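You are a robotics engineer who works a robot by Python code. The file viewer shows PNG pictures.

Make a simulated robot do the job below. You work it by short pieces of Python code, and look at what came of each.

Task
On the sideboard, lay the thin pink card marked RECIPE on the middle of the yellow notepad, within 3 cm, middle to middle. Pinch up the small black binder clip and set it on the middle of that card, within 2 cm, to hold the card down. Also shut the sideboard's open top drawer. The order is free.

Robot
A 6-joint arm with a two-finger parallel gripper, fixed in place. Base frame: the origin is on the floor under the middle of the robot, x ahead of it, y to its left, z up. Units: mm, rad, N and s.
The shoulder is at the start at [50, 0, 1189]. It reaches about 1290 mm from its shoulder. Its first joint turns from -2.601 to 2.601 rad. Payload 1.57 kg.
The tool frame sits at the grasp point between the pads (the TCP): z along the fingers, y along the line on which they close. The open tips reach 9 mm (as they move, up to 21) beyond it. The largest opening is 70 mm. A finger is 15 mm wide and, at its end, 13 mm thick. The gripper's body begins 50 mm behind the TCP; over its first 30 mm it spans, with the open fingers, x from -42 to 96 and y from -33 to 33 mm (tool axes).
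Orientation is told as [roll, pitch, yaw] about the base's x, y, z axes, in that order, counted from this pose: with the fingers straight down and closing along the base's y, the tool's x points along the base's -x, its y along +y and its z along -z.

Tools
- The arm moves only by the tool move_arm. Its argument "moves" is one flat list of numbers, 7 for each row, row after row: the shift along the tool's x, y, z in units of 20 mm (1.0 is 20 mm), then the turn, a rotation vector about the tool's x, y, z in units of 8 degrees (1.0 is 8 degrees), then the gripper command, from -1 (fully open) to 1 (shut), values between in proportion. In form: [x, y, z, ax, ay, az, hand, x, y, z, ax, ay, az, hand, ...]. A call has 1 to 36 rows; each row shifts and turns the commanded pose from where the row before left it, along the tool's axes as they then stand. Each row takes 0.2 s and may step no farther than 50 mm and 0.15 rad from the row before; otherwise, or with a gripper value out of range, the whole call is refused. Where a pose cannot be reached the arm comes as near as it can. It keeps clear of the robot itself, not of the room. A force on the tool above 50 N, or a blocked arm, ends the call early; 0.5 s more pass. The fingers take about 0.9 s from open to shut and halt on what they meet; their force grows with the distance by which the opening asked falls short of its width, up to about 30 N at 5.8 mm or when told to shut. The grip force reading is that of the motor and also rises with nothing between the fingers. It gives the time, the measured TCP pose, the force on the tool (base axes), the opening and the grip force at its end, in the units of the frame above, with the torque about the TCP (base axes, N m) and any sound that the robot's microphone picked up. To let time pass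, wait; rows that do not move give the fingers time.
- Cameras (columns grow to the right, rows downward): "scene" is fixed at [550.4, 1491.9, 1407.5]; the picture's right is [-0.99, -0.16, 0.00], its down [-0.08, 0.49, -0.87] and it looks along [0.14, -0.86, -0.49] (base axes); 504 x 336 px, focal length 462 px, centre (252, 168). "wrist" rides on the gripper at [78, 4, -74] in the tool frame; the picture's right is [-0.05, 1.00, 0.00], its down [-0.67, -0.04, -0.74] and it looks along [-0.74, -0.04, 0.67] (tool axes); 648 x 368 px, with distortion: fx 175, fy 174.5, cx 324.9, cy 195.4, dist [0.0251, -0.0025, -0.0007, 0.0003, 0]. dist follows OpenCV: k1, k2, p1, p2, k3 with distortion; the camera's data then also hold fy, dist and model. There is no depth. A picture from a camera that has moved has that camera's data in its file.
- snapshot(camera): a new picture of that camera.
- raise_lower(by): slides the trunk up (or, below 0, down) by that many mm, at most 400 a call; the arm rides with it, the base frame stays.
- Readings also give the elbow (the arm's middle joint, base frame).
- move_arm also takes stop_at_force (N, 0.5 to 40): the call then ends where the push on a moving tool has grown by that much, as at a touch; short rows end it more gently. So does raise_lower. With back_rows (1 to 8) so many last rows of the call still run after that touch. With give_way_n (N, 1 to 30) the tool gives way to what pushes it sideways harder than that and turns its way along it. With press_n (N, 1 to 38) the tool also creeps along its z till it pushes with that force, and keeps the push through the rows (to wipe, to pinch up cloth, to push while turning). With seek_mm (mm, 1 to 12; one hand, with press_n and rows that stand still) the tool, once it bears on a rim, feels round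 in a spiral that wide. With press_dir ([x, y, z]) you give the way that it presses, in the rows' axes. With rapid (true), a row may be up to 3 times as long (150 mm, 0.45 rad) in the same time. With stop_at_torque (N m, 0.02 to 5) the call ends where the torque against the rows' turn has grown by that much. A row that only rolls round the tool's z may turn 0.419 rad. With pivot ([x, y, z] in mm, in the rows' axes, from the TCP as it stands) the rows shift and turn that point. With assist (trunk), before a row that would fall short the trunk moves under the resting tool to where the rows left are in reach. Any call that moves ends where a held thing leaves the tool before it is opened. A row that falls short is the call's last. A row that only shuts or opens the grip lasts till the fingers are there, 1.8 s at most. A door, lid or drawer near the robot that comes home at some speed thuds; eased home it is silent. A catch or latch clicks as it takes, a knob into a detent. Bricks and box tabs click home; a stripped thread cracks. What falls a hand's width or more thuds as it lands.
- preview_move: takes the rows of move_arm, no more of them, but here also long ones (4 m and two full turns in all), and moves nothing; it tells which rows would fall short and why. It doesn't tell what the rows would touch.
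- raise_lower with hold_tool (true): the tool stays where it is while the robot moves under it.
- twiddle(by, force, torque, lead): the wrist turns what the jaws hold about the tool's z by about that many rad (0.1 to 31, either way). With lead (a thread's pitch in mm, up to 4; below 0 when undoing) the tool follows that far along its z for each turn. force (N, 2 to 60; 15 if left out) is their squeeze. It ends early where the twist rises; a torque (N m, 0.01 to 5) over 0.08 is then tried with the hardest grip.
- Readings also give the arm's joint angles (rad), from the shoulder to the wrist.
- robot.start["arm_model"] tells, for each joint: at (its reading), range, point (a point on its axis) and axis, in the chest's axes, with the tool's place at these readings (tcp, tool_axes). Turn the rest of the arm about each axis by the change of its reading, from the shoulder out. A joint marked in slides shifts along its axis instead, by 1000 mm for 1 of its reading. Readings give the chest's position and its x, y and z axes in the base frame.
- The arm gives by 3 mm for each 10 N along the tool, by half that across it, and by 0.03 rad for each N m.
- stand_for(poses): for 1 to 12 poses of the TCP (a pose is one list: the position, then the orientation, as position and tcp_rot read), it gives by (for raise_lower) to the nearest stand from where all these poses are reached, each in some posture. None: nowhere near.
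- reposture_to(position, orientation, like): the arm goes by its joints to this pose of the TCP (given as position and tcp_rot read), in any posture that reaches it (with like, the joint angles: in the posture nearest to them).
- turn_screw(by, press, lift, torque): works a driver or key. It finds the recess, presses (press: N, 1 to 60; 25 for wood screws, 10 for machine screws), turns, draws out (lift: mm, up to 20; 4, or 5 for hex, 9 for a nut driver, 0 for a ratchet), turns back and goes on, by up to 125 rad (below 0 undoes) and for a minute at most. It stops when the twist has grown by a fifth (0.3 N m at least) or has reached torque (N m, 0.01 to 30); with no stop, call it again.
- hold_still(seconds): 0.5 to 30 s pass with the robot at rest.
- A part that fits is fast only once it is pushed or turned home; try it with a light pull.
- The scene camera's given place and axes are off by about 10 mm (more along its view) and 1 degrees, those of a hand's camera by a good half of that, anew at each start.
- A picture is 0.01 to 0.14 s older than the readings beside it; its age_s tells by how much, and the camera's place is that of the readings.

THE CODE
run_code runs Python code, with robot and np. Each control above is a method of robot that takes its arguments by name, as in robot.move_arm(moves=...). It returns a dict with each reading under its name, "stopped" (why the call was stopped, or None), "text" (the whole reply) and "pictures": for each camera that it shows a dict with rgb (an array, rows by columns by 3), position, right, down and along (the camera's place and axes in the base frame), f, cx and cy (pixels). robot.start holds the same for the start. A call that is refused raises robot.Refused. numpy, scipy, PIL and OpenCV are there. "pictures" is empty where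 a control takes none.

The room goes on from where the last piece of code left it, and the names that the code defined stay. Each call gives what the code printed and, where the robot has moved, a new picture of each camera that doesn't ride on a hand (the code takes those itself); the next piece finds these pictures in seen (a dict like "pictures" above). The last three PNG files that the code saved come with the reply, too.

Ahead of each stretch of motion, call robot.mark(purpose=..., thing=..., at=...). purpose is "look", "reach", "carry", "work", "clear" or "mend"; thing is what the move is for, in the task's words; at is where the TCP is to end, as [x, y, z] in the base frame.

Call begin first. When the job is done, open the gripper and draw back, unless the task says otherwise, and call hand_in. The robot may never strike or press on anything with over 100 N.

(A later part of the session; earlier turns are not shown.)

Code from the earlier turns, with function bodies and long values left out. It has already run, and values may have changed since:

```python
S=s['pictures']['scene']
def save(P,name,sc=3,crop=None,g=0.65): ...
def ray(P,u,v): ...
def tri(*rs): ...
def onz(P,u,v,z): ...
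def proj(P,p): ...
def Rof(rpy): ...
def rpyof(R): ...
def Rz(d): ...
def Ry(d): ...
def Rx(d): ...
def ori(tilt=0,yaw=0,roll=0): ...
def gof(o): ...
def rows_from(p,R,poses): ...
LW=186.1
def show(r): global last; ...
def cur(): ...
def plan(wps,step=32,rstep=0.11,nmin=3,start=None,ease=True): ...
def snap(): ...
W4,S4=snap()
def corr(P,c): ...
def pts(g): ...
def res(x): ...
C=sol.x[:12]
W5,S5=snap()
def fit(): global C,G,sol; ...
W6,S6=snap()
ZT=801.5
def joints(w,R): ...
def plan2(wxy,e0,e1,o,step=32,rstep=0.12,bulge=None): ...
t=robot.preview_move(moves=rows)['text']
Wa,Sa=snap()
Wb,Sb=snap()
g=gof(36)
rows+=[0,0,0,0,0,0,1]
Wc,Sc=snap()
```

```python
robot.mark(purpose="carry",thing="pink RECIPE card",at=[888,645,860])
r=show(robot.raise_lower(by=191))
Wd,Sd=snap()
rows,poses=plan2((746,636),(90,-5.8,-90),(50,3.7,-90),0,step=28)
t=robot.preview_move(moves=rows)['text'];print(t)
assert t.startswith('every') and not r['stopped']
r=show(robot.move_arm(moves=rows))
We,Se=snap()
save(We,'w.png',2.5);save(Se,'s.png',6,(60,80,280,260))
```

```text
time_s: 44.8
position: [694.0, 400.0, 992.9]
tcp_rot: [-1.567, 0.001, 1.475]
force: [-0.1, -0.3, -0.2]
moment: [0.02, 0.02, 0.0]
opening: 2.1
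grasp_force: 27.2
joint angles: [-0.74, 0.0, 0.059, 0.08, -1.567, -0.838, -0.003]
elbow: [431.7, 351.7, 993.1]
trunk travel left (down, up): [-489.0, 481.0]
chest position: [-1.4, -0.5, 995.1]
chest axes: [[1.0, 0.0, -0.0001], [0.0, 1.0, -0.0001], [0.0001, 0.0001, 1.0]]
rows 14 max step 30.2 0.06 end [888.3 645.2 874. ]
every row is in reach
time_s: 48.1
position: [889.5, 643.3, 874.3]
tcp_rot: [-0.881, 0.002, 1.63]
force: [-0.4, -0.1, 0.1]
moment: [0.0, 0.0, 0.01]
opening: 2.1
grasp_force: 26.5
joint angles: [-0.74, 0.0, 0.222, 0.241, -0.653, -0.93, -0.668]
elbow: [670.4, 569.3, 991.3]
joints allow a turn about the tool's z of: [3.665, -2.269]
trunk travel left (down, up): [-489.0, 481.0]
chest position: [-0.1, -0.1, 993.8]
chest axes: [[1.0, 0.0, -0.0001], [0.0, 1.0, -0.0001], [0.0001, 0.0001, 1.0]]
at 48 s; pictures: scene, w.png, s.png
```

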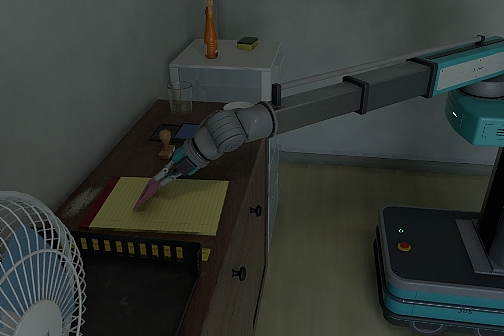

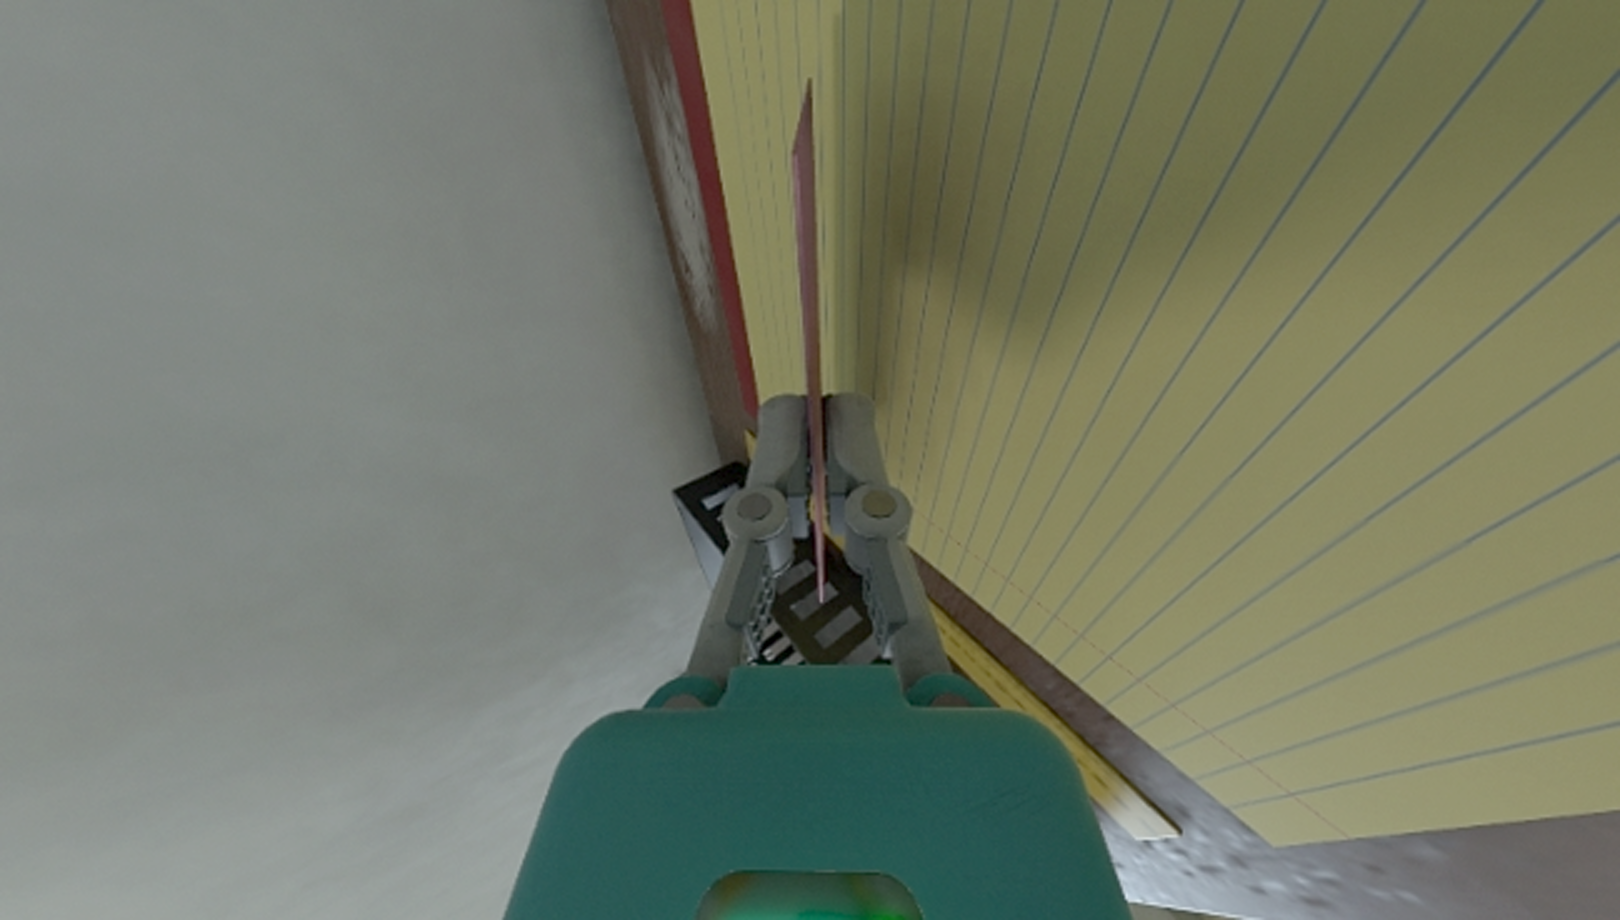

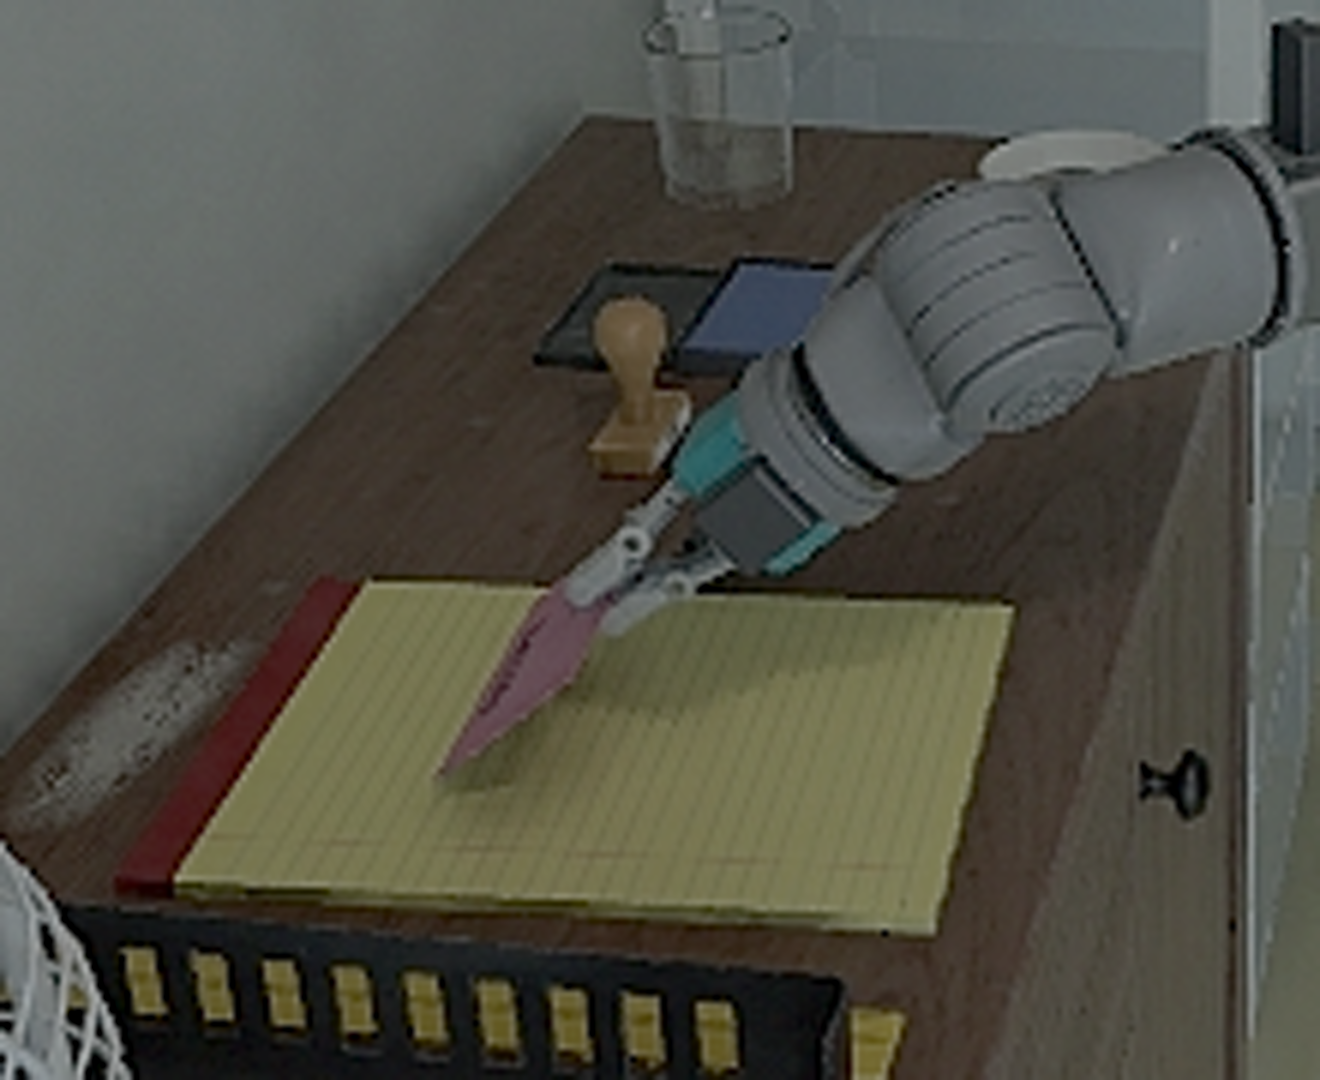

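```python
r=show(robot.raise_lower(by=-15,stop_at_force=2.5))
Wf,Sf=snap()
robot.mark(purpose="clear",thing="pink RECIPE card",at=[848,641,848])
p,R,w=cur()
rows,poses=plan2(w[:2]+(-30,-2),(50.3,3.6,-90),(45.5,3.6,-90),16,step=5)
rows=[0,0,0,0,0,0,gof(16)]+rows
print(robot.preview_move(moves=rows)['text'])
r=show(robot.move_arm(moves=rows))
Wg,Sg=snap()
save(Wg,'w.png',2.5);save(Sg,'s.png',6,(60,80,280,260))
```

```text
time_s: 49.5
position: [890.1, 644.3, 859.6]
tcp_rot: [-0.88, 0.004, 1.63]
force: [-0.1, -0.1, -1.1]
moment: [0.02, 0.01, -0.02]
opening: 2.1
grasp_force: 27.1
joint angles: [-0.74, 0.0, 0.222, 0.241, -0.651, -0.93, -0.668]
elbow: [670.1, 570.4, 977.6]
trunk travel left (down, up): [-474.0, 496.0]
chest position: [0.3, 0.8, 978.1]
chest axes: [[1.0, 0.0, -0.0002], [0.0, 1.0, -0.0001], [0.0002, 0.0001, 1.0]]
rows 9 max step 6.0 0.012 end [849.4 642.6 847.7]
every row is in reach
time_s: 52.1
position: [849.5, 641.4, 848.0]
tcp_rot: [-0.794, -0.003, 1.634]
force: [0.0, -1.1, 0.1]
moment: [-0.04, 0.03, 0.04]
opening: 16.2
grasp_force: 0.1
joint angles: [-0.759, 0.0, 0.209, 0.23, -0.578, -0.991, -0.695]
elbow: [643.5, 563.4, 981.2]
joints allow a turn about the tool's z of: [3.665, -2.269]
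trunk travel left (down, up): [-474.0, 496.0]
chest position: [0.3, 0.7, 977.8]
chest axes: [[1.0, 0.0, -0.0001], [0.0, 1.0, 0.0], [0.0001, 0.0, 1.0]]
at 52 s; pictures: scene, w.png, s.png
```

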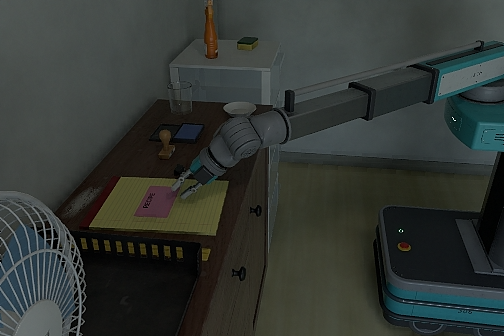

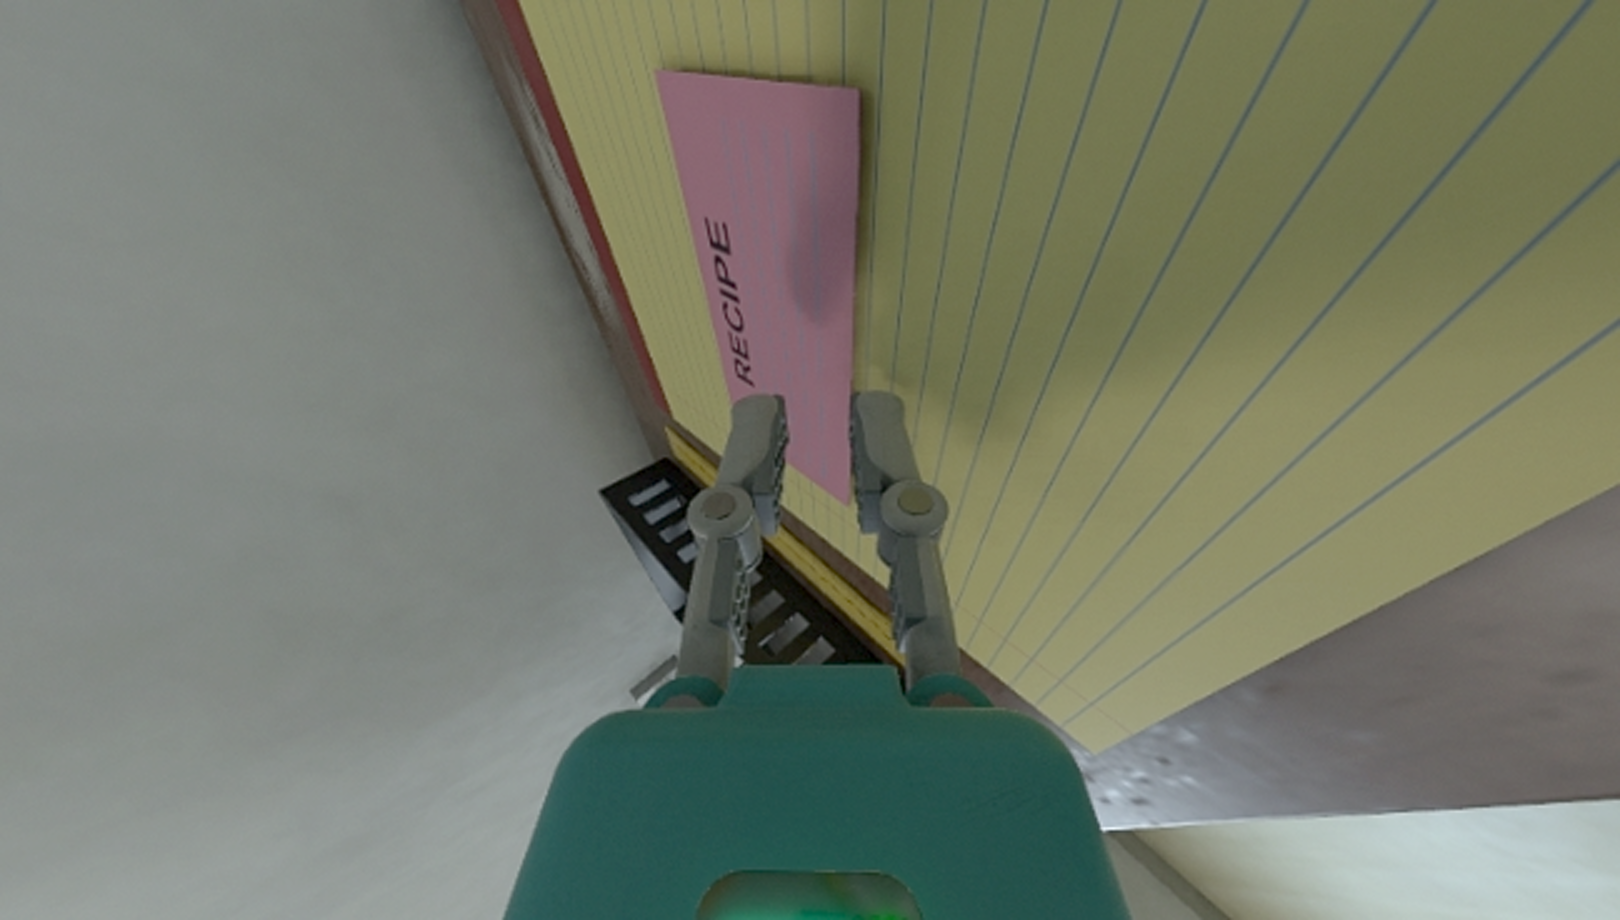

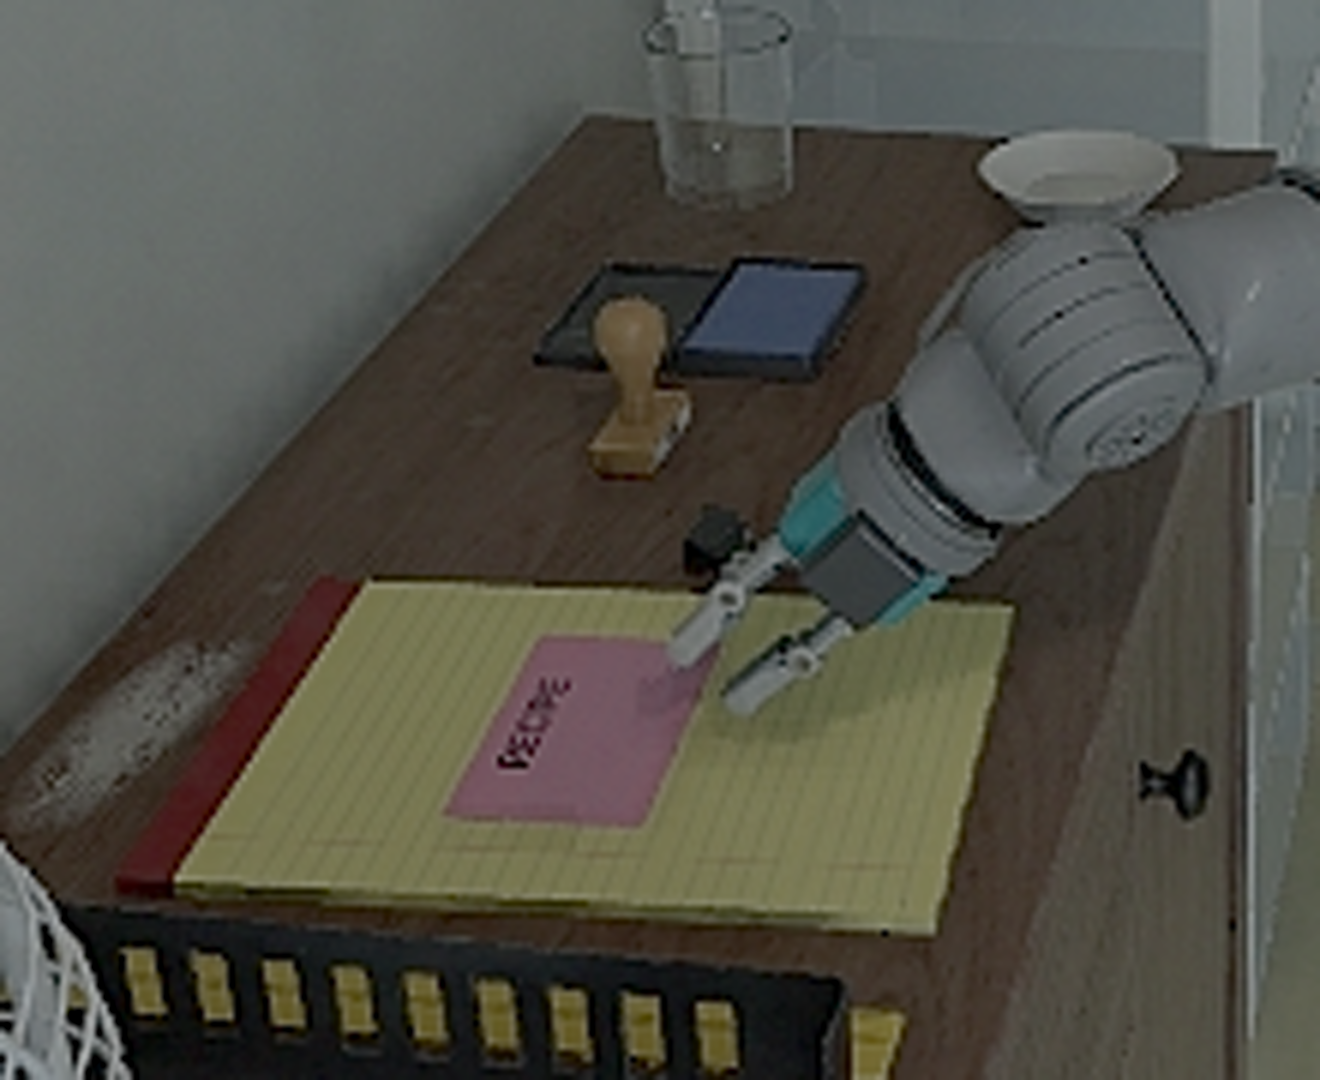

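```python
Q=corr(Sg,C)
cs=np.array([onz(Q,60+u/6,80+v/6,808) for u,v in [(541,636),(722,642),(644,826),(442,814)]]);print(cs,cs.mean(0))
ps=np.array([onz(Q,60+u/6,80+v/6,807.5) for u,v in [(320,578),(1014,606),(936,920),(116,876)]]);print(ps,ps.mean(0))
Q=corr(Wg,C);cw=np.array([onz(Q,u/2.5,v/2.5,808) for u,v in [(656,71),(859,88),(850,505)]]);print(cw,(cw[0]+cw[2])/2)
save(W5,'a.png',16,(400,170,470,230));save(W6,'b.png',16,(410,195,480,255));save(W4,'c.png',16,(200,55,270,105))
```

```text
[[955.3 585.9 808. ]
 [880.3 580.2 808. ]
 [872.3 707.7 808. ]
 [949.  710.9 808. ]] [914.225 646.175 808.   ]
[[1065.1  553.3  807.5]
 [ 768.   535.2  807.5]
 [ 753.7  746.6  807.5]
 [1051.7  763.1  807.5]] [909.625 649.55  807.5  ]
[[960.4 590.6 808. ]
 [881.2 585.7 808. ]
 [872.7 717.4 808. ]] [916.55 654.   808.  ]
at 52 s; pictures: a.png, b.png, c.png
```

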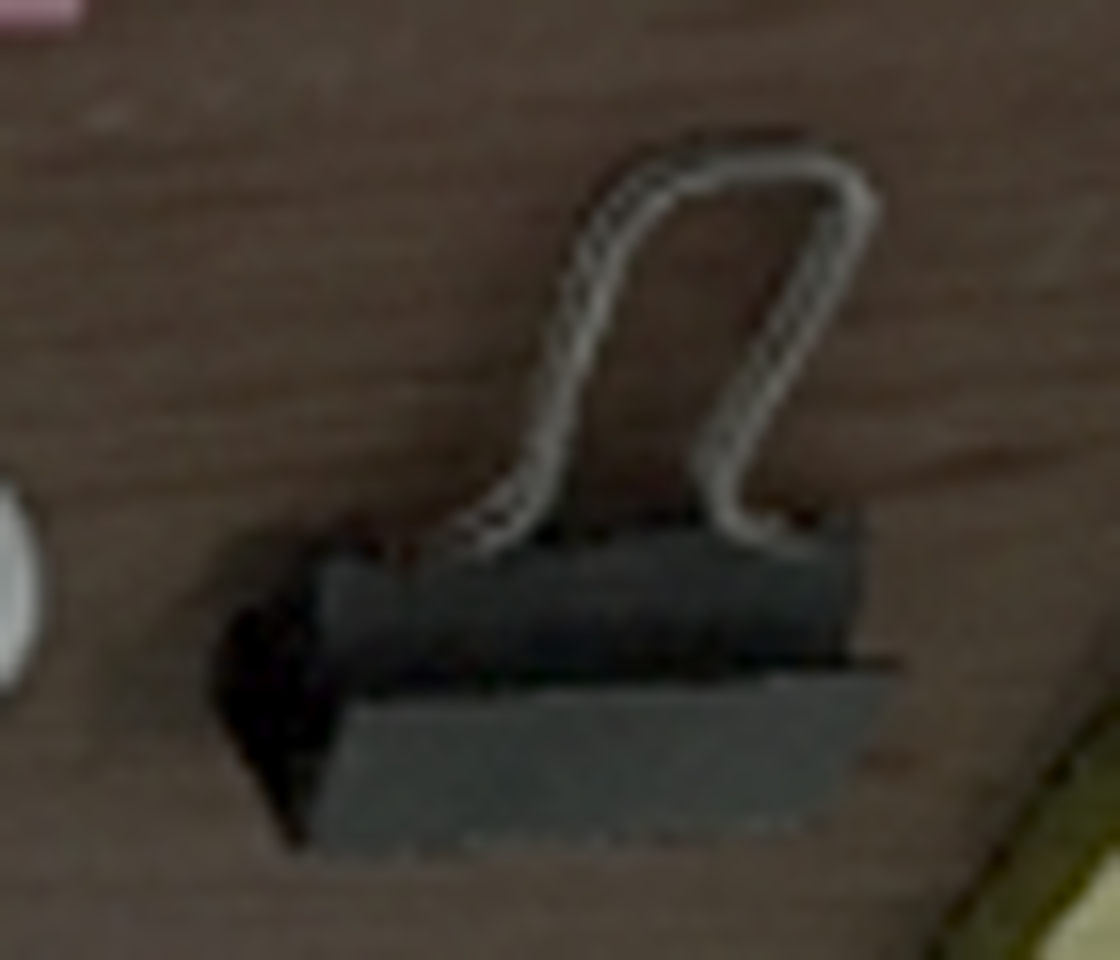

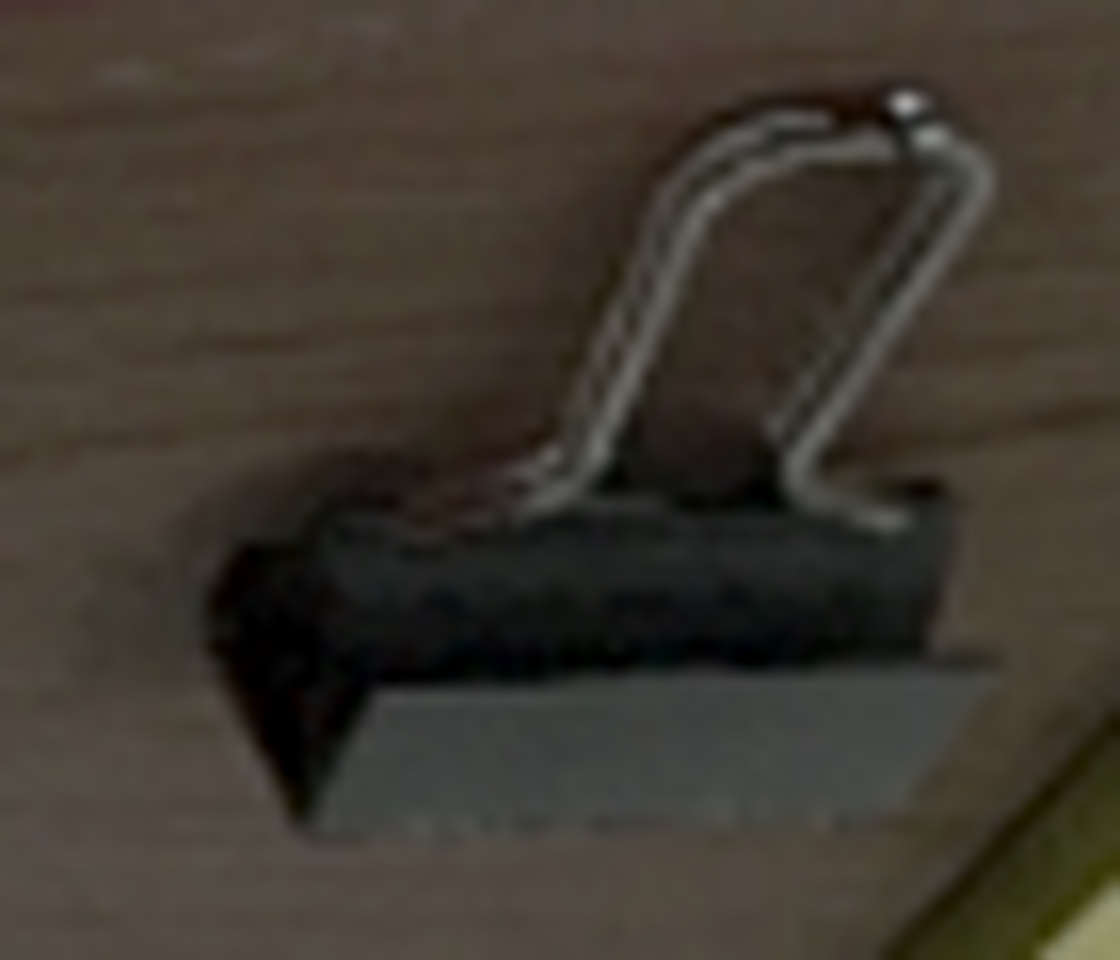

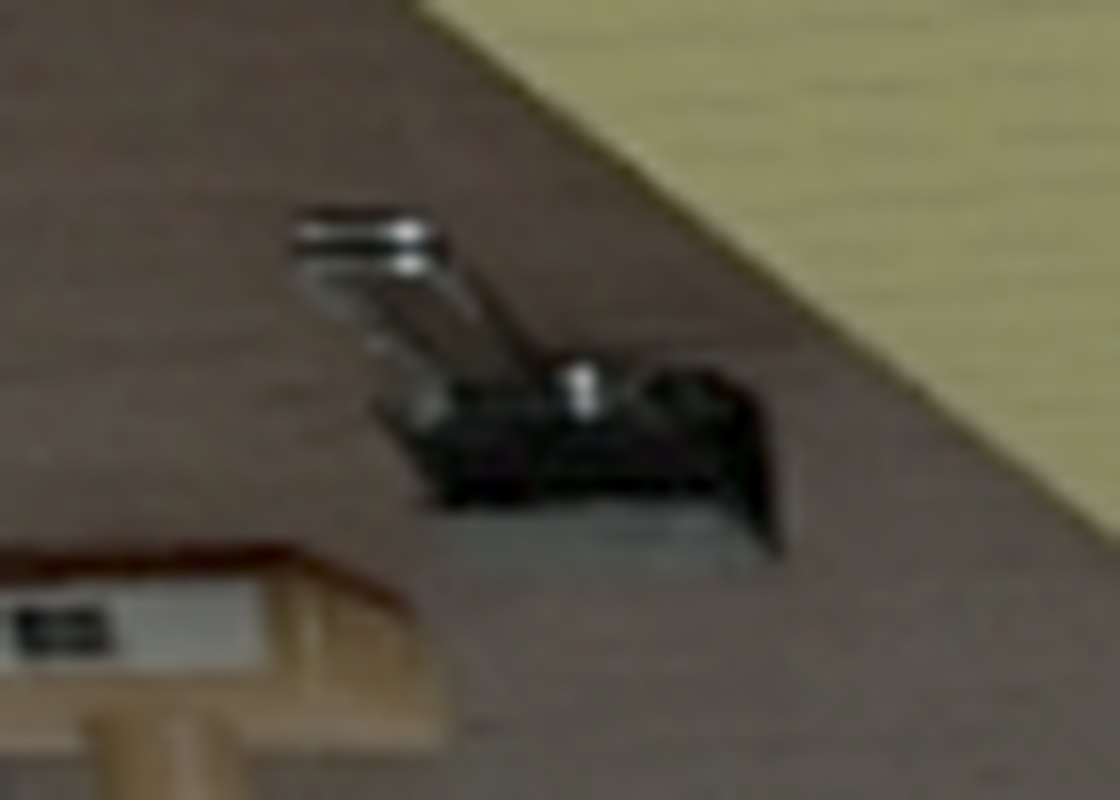

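```python
A,B,D=corr(W5,C),corr(W6,C),corr(W4,C)
for k,(a,b,c) in {'top front -y':((355,705),(375,690),(420,510)),'top front +y':((900,668),(1000,665),(735,500)),'top back -y':((298,858),(305,835),(460,565)),'top back +y':((830,825),(895,822),(782,558)),'loop end':((770,165),(870,145),(365,264))}.items():
    print(k,tri(ray(A,400+a[0]/16,170+a[1]/16),ray(B,410+b[0]/16,195+b[1]/16),ray(D,200+c[0]/16,55+c[1]/16)))
print(onz(A,400+212/16,170+680/16,ZT),onz(B,410+208/16,195+625/16,ZT),onz(A,400+320/16,170+560/16,ZT+5),onz(A,400+865/16,170+520/16,ZT+5))
Q=corr(S,C);print('stamp knob',tri(ray(Q,494/3,405/3),ray(D,536/2.5,308/2.5)))
```

```text
top front -y (array([900.6, 484.5, 814.5]), [0.8, 0.3, 0.5])
top front +y (array([901.5, 517.3, 814. ]), [0.4, 0.3, 0.2])
top back -y (array([911.6, 482.5, 817.7]), [1.6, 0.1, 1.6])
top back +y (array([914.3, 516.4, 816.7]), [0.8, 0.3, 1.0])
loop end (array([866.3, 500.9, 804. ]), [0.2, 0.7, 0.5])
[916.8 484.4 801.5] [915.7 484.1 801.5] [897.  484.6 806.5] [896.6 516.8 806.5]
stamp knob (array([971.1, 407.6, 860.7]), [0.2, 0.2])
at 52 s; pictures: none, as the robot has not moved
```

```python
robot.mark(purpose="reach",thing="black binder clip",at=[907,500,823])
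r=show(robot.raise_lower(by=58))
rows,poses=plan2((907,500.5),(45.5,3.6,-90),(0,-1,0),48,step=28)
t=robot.preview_move(moves=rows)['text'];print(t)
assert t.startswith('every')
r=show(robot.move_arm(moves=rows))
Wh,Sh=snap()
save(Wh,'w.png',2.5);save(Wh,'w2.png',10,(270,100,390,200))
Q=corr(Wh,C)
for q in [(901,484.5,814.3),(901.4,517,814.3),(866.3,500.9,804)]: print((proj(Q,q)-(270,100))*10)
```

```text
time_s: 53.4
position: [849.6, 641.2, 906.1]
tcp_rot: [-0.792, -0.004, 1.633]
force: [-0.8, 0.1, 0.3]
moment: [-0.01, 0.0, 0.03]
opening: 16.2
grasp_force: 0.0
joint angles: [-0.759, 0.0, 0.209, 0.23, -0.576, -0.991, -0.695]
elbow: [642.7, 563.9, 1035.9]
trunk travel left (down, up): [-532.0, 438.0]
chest position: [0.4, -0.3, 1036.8]
chest axes: [[1.0, 0.0, -0.0001], [0.0, 1.0, 0.0], [0.0001, 0.0, 1.0]]
rows 17 max step 12.9 0.122 end [907.  500.5 850.7]
every row is in reach
time_s: 57.3
position: [906.1, 500.9, 849.6]
tcp_rot: [0.0, 0.002, -0.02]
force: [0.0, -0.1, -0.3]
moment: [0.0, -0.01, -0.03]
opening: 48.2
grasp_force: 0.0
joint angles: [-0.529, 0.0, 0.248, 0.265, 0.002, -1.573, 0.548]
elbow: [822.1, 452.5, 1036.7]
joints allow a turn about the tool's z of: [2.443, -3.491]
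trunk travel left (down, up): [-532.0, 438.0]
chest position: [0.3, 0.6, 1037.3]
chest axes: [[1.0, 0.0, -0.0002], [0.0, 1.0, -0.0001], [0.0002, 0.0001, 1.0]]
[338.09161641 461.52650101]
[798.07696125 442.04901584]
[ 535.3758346  -164.63072645]
at 57 s; pictures: scene, w.png, w2.png
```

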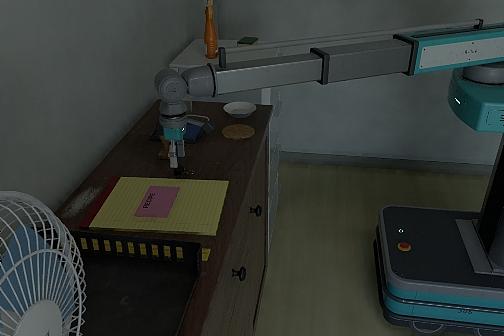

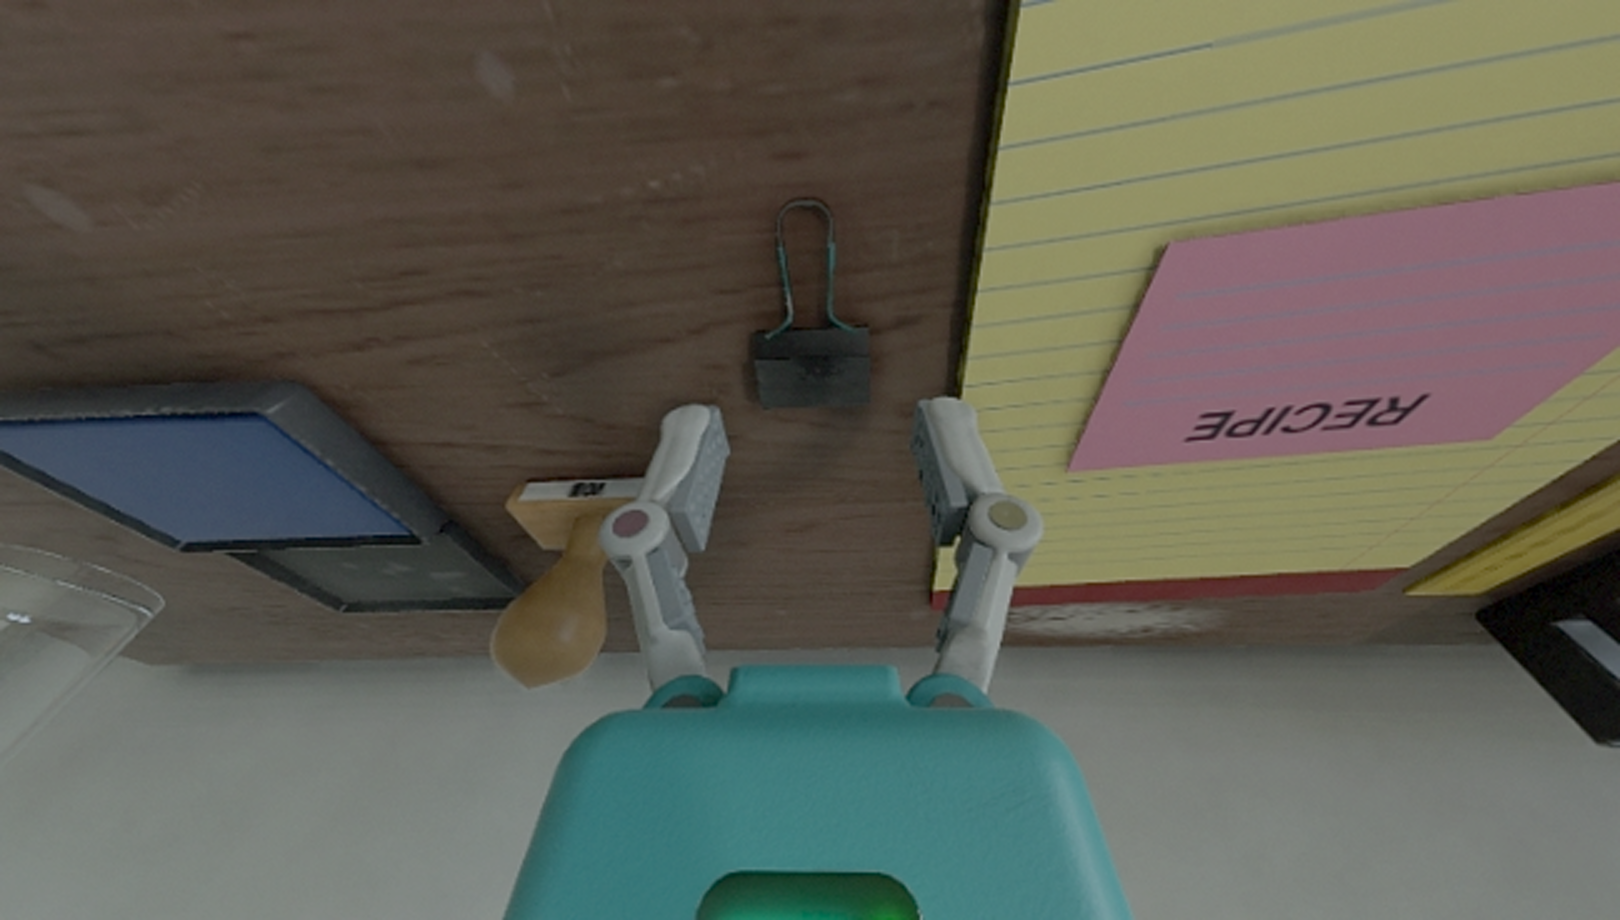

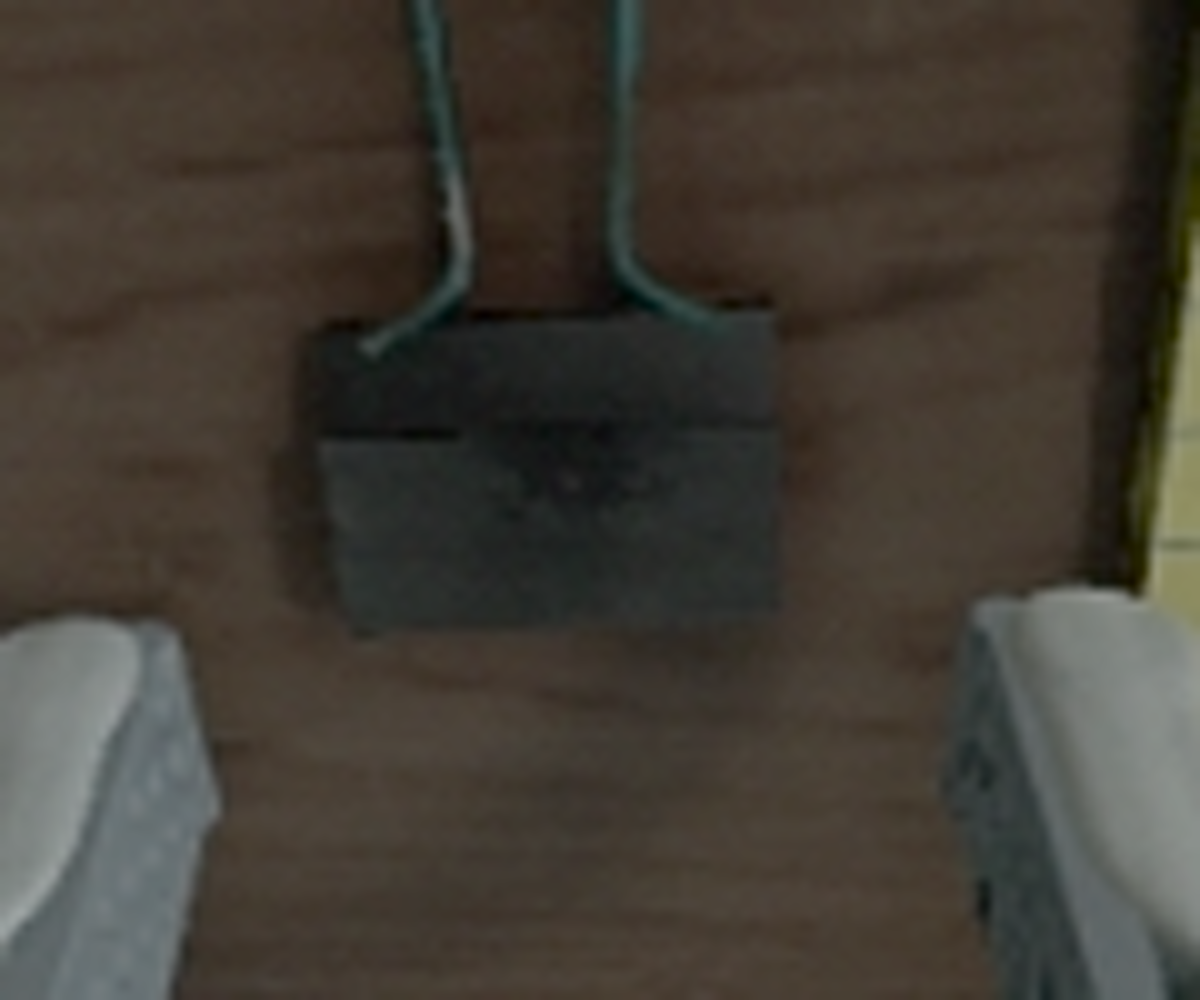

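```python
cw=np.array([onz(Q,u/2.5,v/2.5,808.3) for u,v in [(1169,243),(1068,471),(1492,437)]]);print(cw,(cw[0]+cw[2])/2)
r=show(robot.raise_lower(by=-27,stop_at_force=4))
r=show(robot.move_arm(moves=[0,0,0,0,0,0,gof(25)]))
Wi,Si=snap()
save(Wi,'w.png',2.5);save(Si,'s.png',12,(140,130,220,200))
```

```text
[[878.4 585.8 808.3]
 [956.2 590.8 808.3]
 [947.9 719.9 808.3]] [913.15 652.85 808.3 ]
time_s: 59.5
position: [905.1, 501.1, 822.6]
tcp_rot: [-0.001, 0.002, -0.017]
force: [0.5, 0.3, 0.0]
moment: [0.01, -0.02, -0.01]
opening: 48.2
grasp_force: 0.1
joint angles: [-0.529, 0.0, 0.248, 0.265, 0.002, -1.573, 0.548]
elbow: [820.5, 448.9, 1011.2]
trunk travel left (down, up): [-505.0, 465.0]
chest position: [0.9, 0.1, 1009.5]
chest axes: [[1.0, 0.0, -0.0003], [0.0, 1.0, -0.0001], [0.0003, 0.0001, 1.0]]
time_s: 60.9
position: [906.6, 501.2, 822.7]
tcp_rot: [-0.001, 0.002, -0.017]
force: [1.3, -0.3, 0.5]
mean force: [0.05, -0.07, 0.42]
moment: [-0.01, 0.01, 0.01]
opening: 32.1
grasp_force: 29.7
joint angles: [-0.529, 0.0, 0.248, 0.265, 0.002, -1.574, 0.548]
elbow: [822.6, 453.4, 1010.5]
joints allow a turn about the tool's z of: [2.443, -3.491]
trunk travel left (down, up): [-505.0, 465.0]
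chest position: [-0.3, -0.3, 1010.3]
chest axes: [[1.0, 0.0, 0.0], [0.0, 1.0, 0.0], [0.0, 0.0, 1.0]]
at 61 s; pictures: scene, w.png, s.png
```

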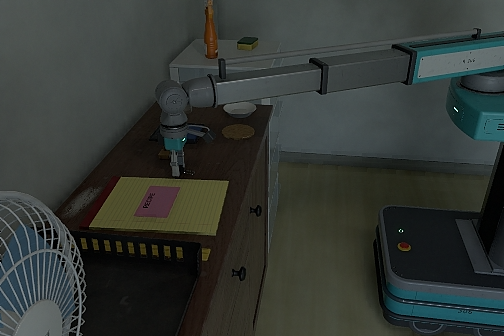

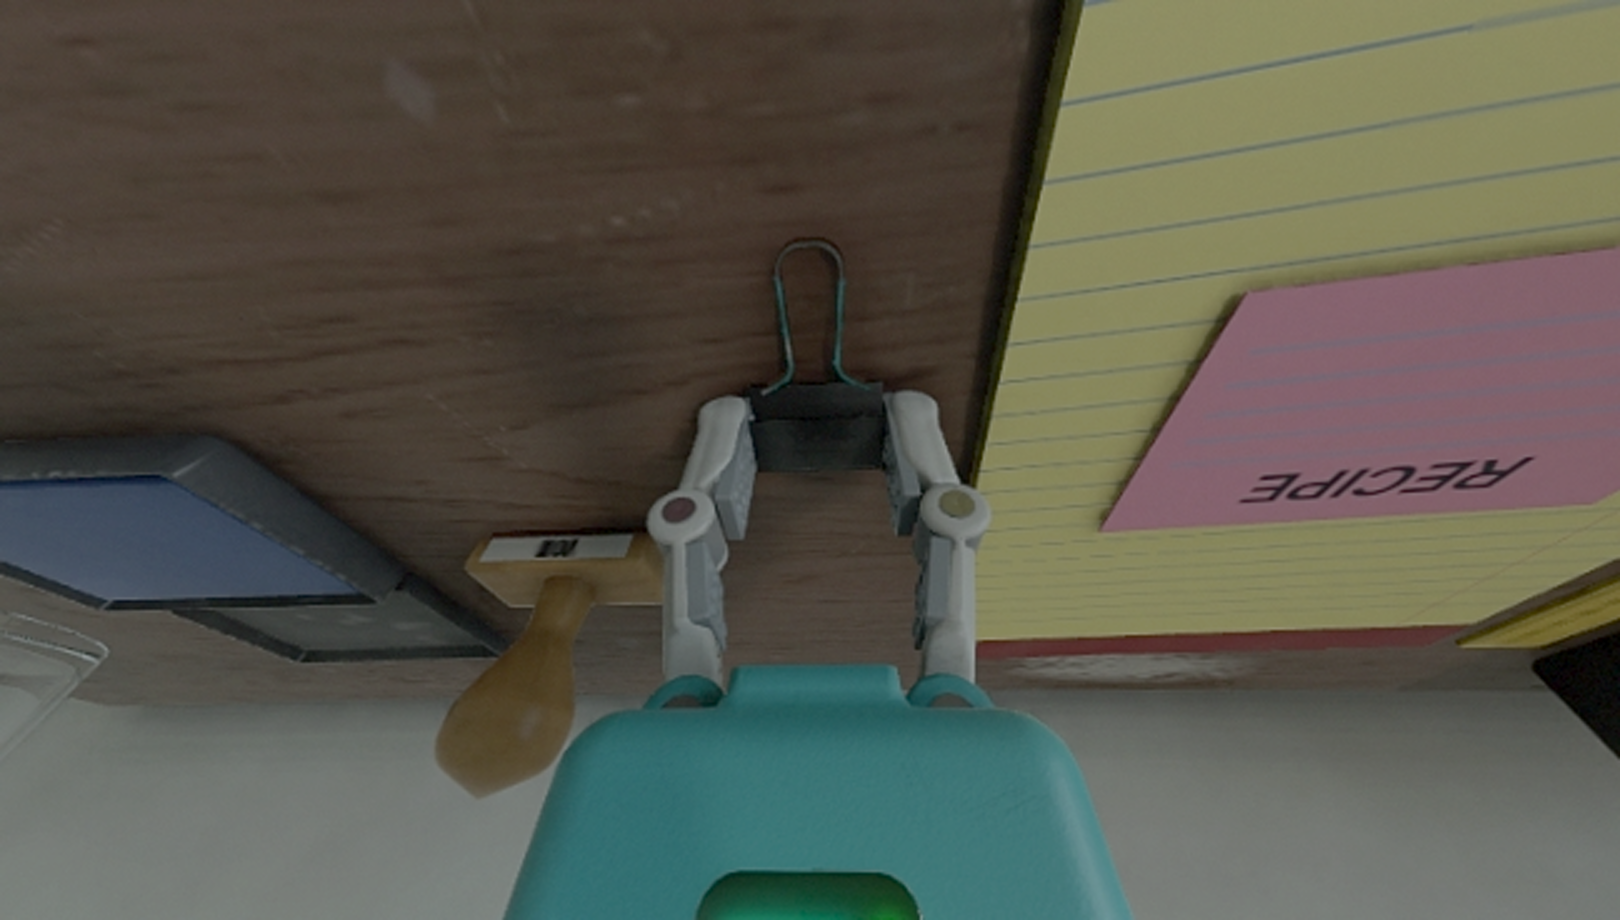

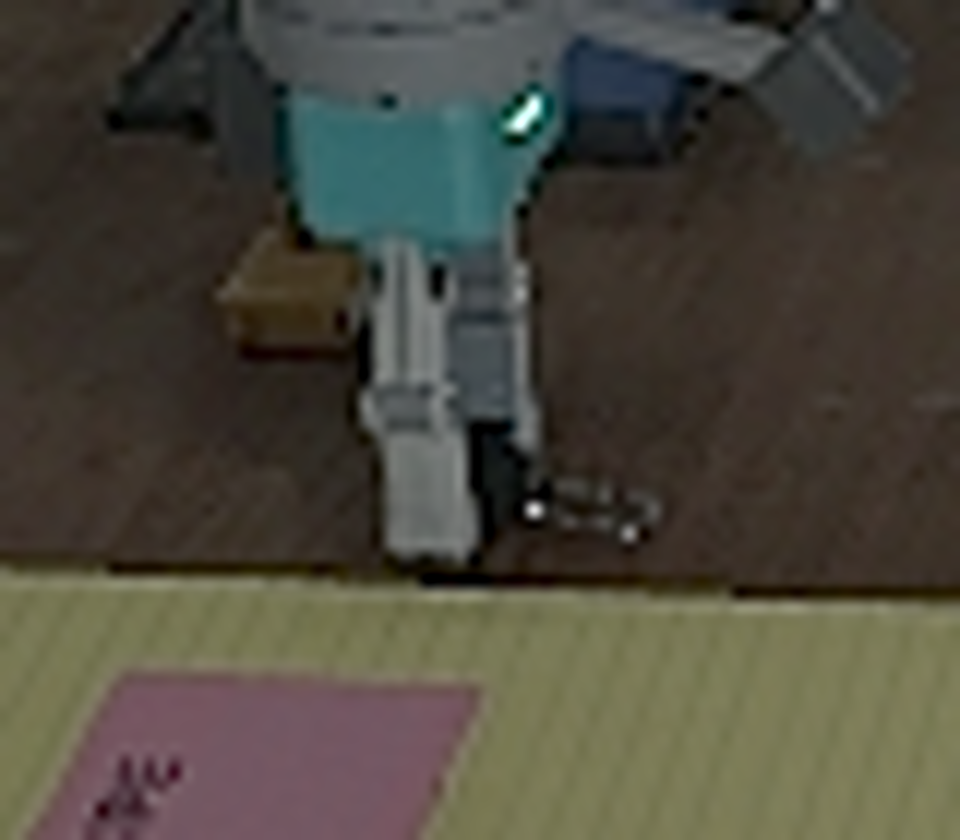

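```python
robot.mark(purpose="carry",thing="black binder clip",at=[920,652,830])
r=show(robot.raise_lower(by=28))
rows,poses=plan2((920.5,652),(0,-1,0),(0,3.5,0),25,step=28)
t=robot.preview_move(moves=rows)['text'];print(t)
assert t.startswith('every') and r['opening']>30
r=show(robot.move_arm(moves=rows))
Wj,Sj=snap()
save(Wj,'w.png',2.5);save(Sj,'s.png',6,(60,80,280,260))
```

```text
time_s: 61.8
position: [907.0, 501.4, 851.1]
tcp_rot: [-0.001, 0.002, -0.017]
force: [0.7, -0.1, 0.1]
moment: [0.01, 0.01, -0.01]
opening: 32.1
grasp_force: 28.7
joint angles: [-0.529, 0.0, 0.248, 0.265, 0.002, -1.574, 0.548]
elbow: [818.4, 449.5, 1035.2]
trunk travel left (down, up): [-533.0, 437.0]
chest position: [0.4, -0.3, 1036.7]
chest axes: [[1.0, 0.0, -0.0002], [0.0, 1.0, -0.0001], [0.0002, 0.0001, 1.0]]
rows 8 max step 25.2 0.013 end [920.5 652.  851.1]
every row is in reach
time_s: 63.9
position: [919.9, 652.1, 851.1]
tcp_rot: [-0.001, 0.0, 0.056]
force: [-0.5, 0.4, 0.2]
moment: [0.01, 0.02, -0.02]
opening: 32.1
grasp_force: 29.1
joint angles: [-0.644, 0.0, 0.295, 0.312, -0.002, -1.571, 0.586]
elbow: [839.3, 592.9, 1035.8]
joints allow a turn about the tool's z of: [2.269, -3.491]
trunk travel left (down, up): [-533.0, 437.0]
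chest position: [0.4, -0.4, 1036.8]
chest axes: [[1.0, 0.0, -0.0001], [0.0, 1.0, 0.0], [0.0001, 0.0, 1.0]]
at 64 s; pictures: scene, w.png, s.png
```

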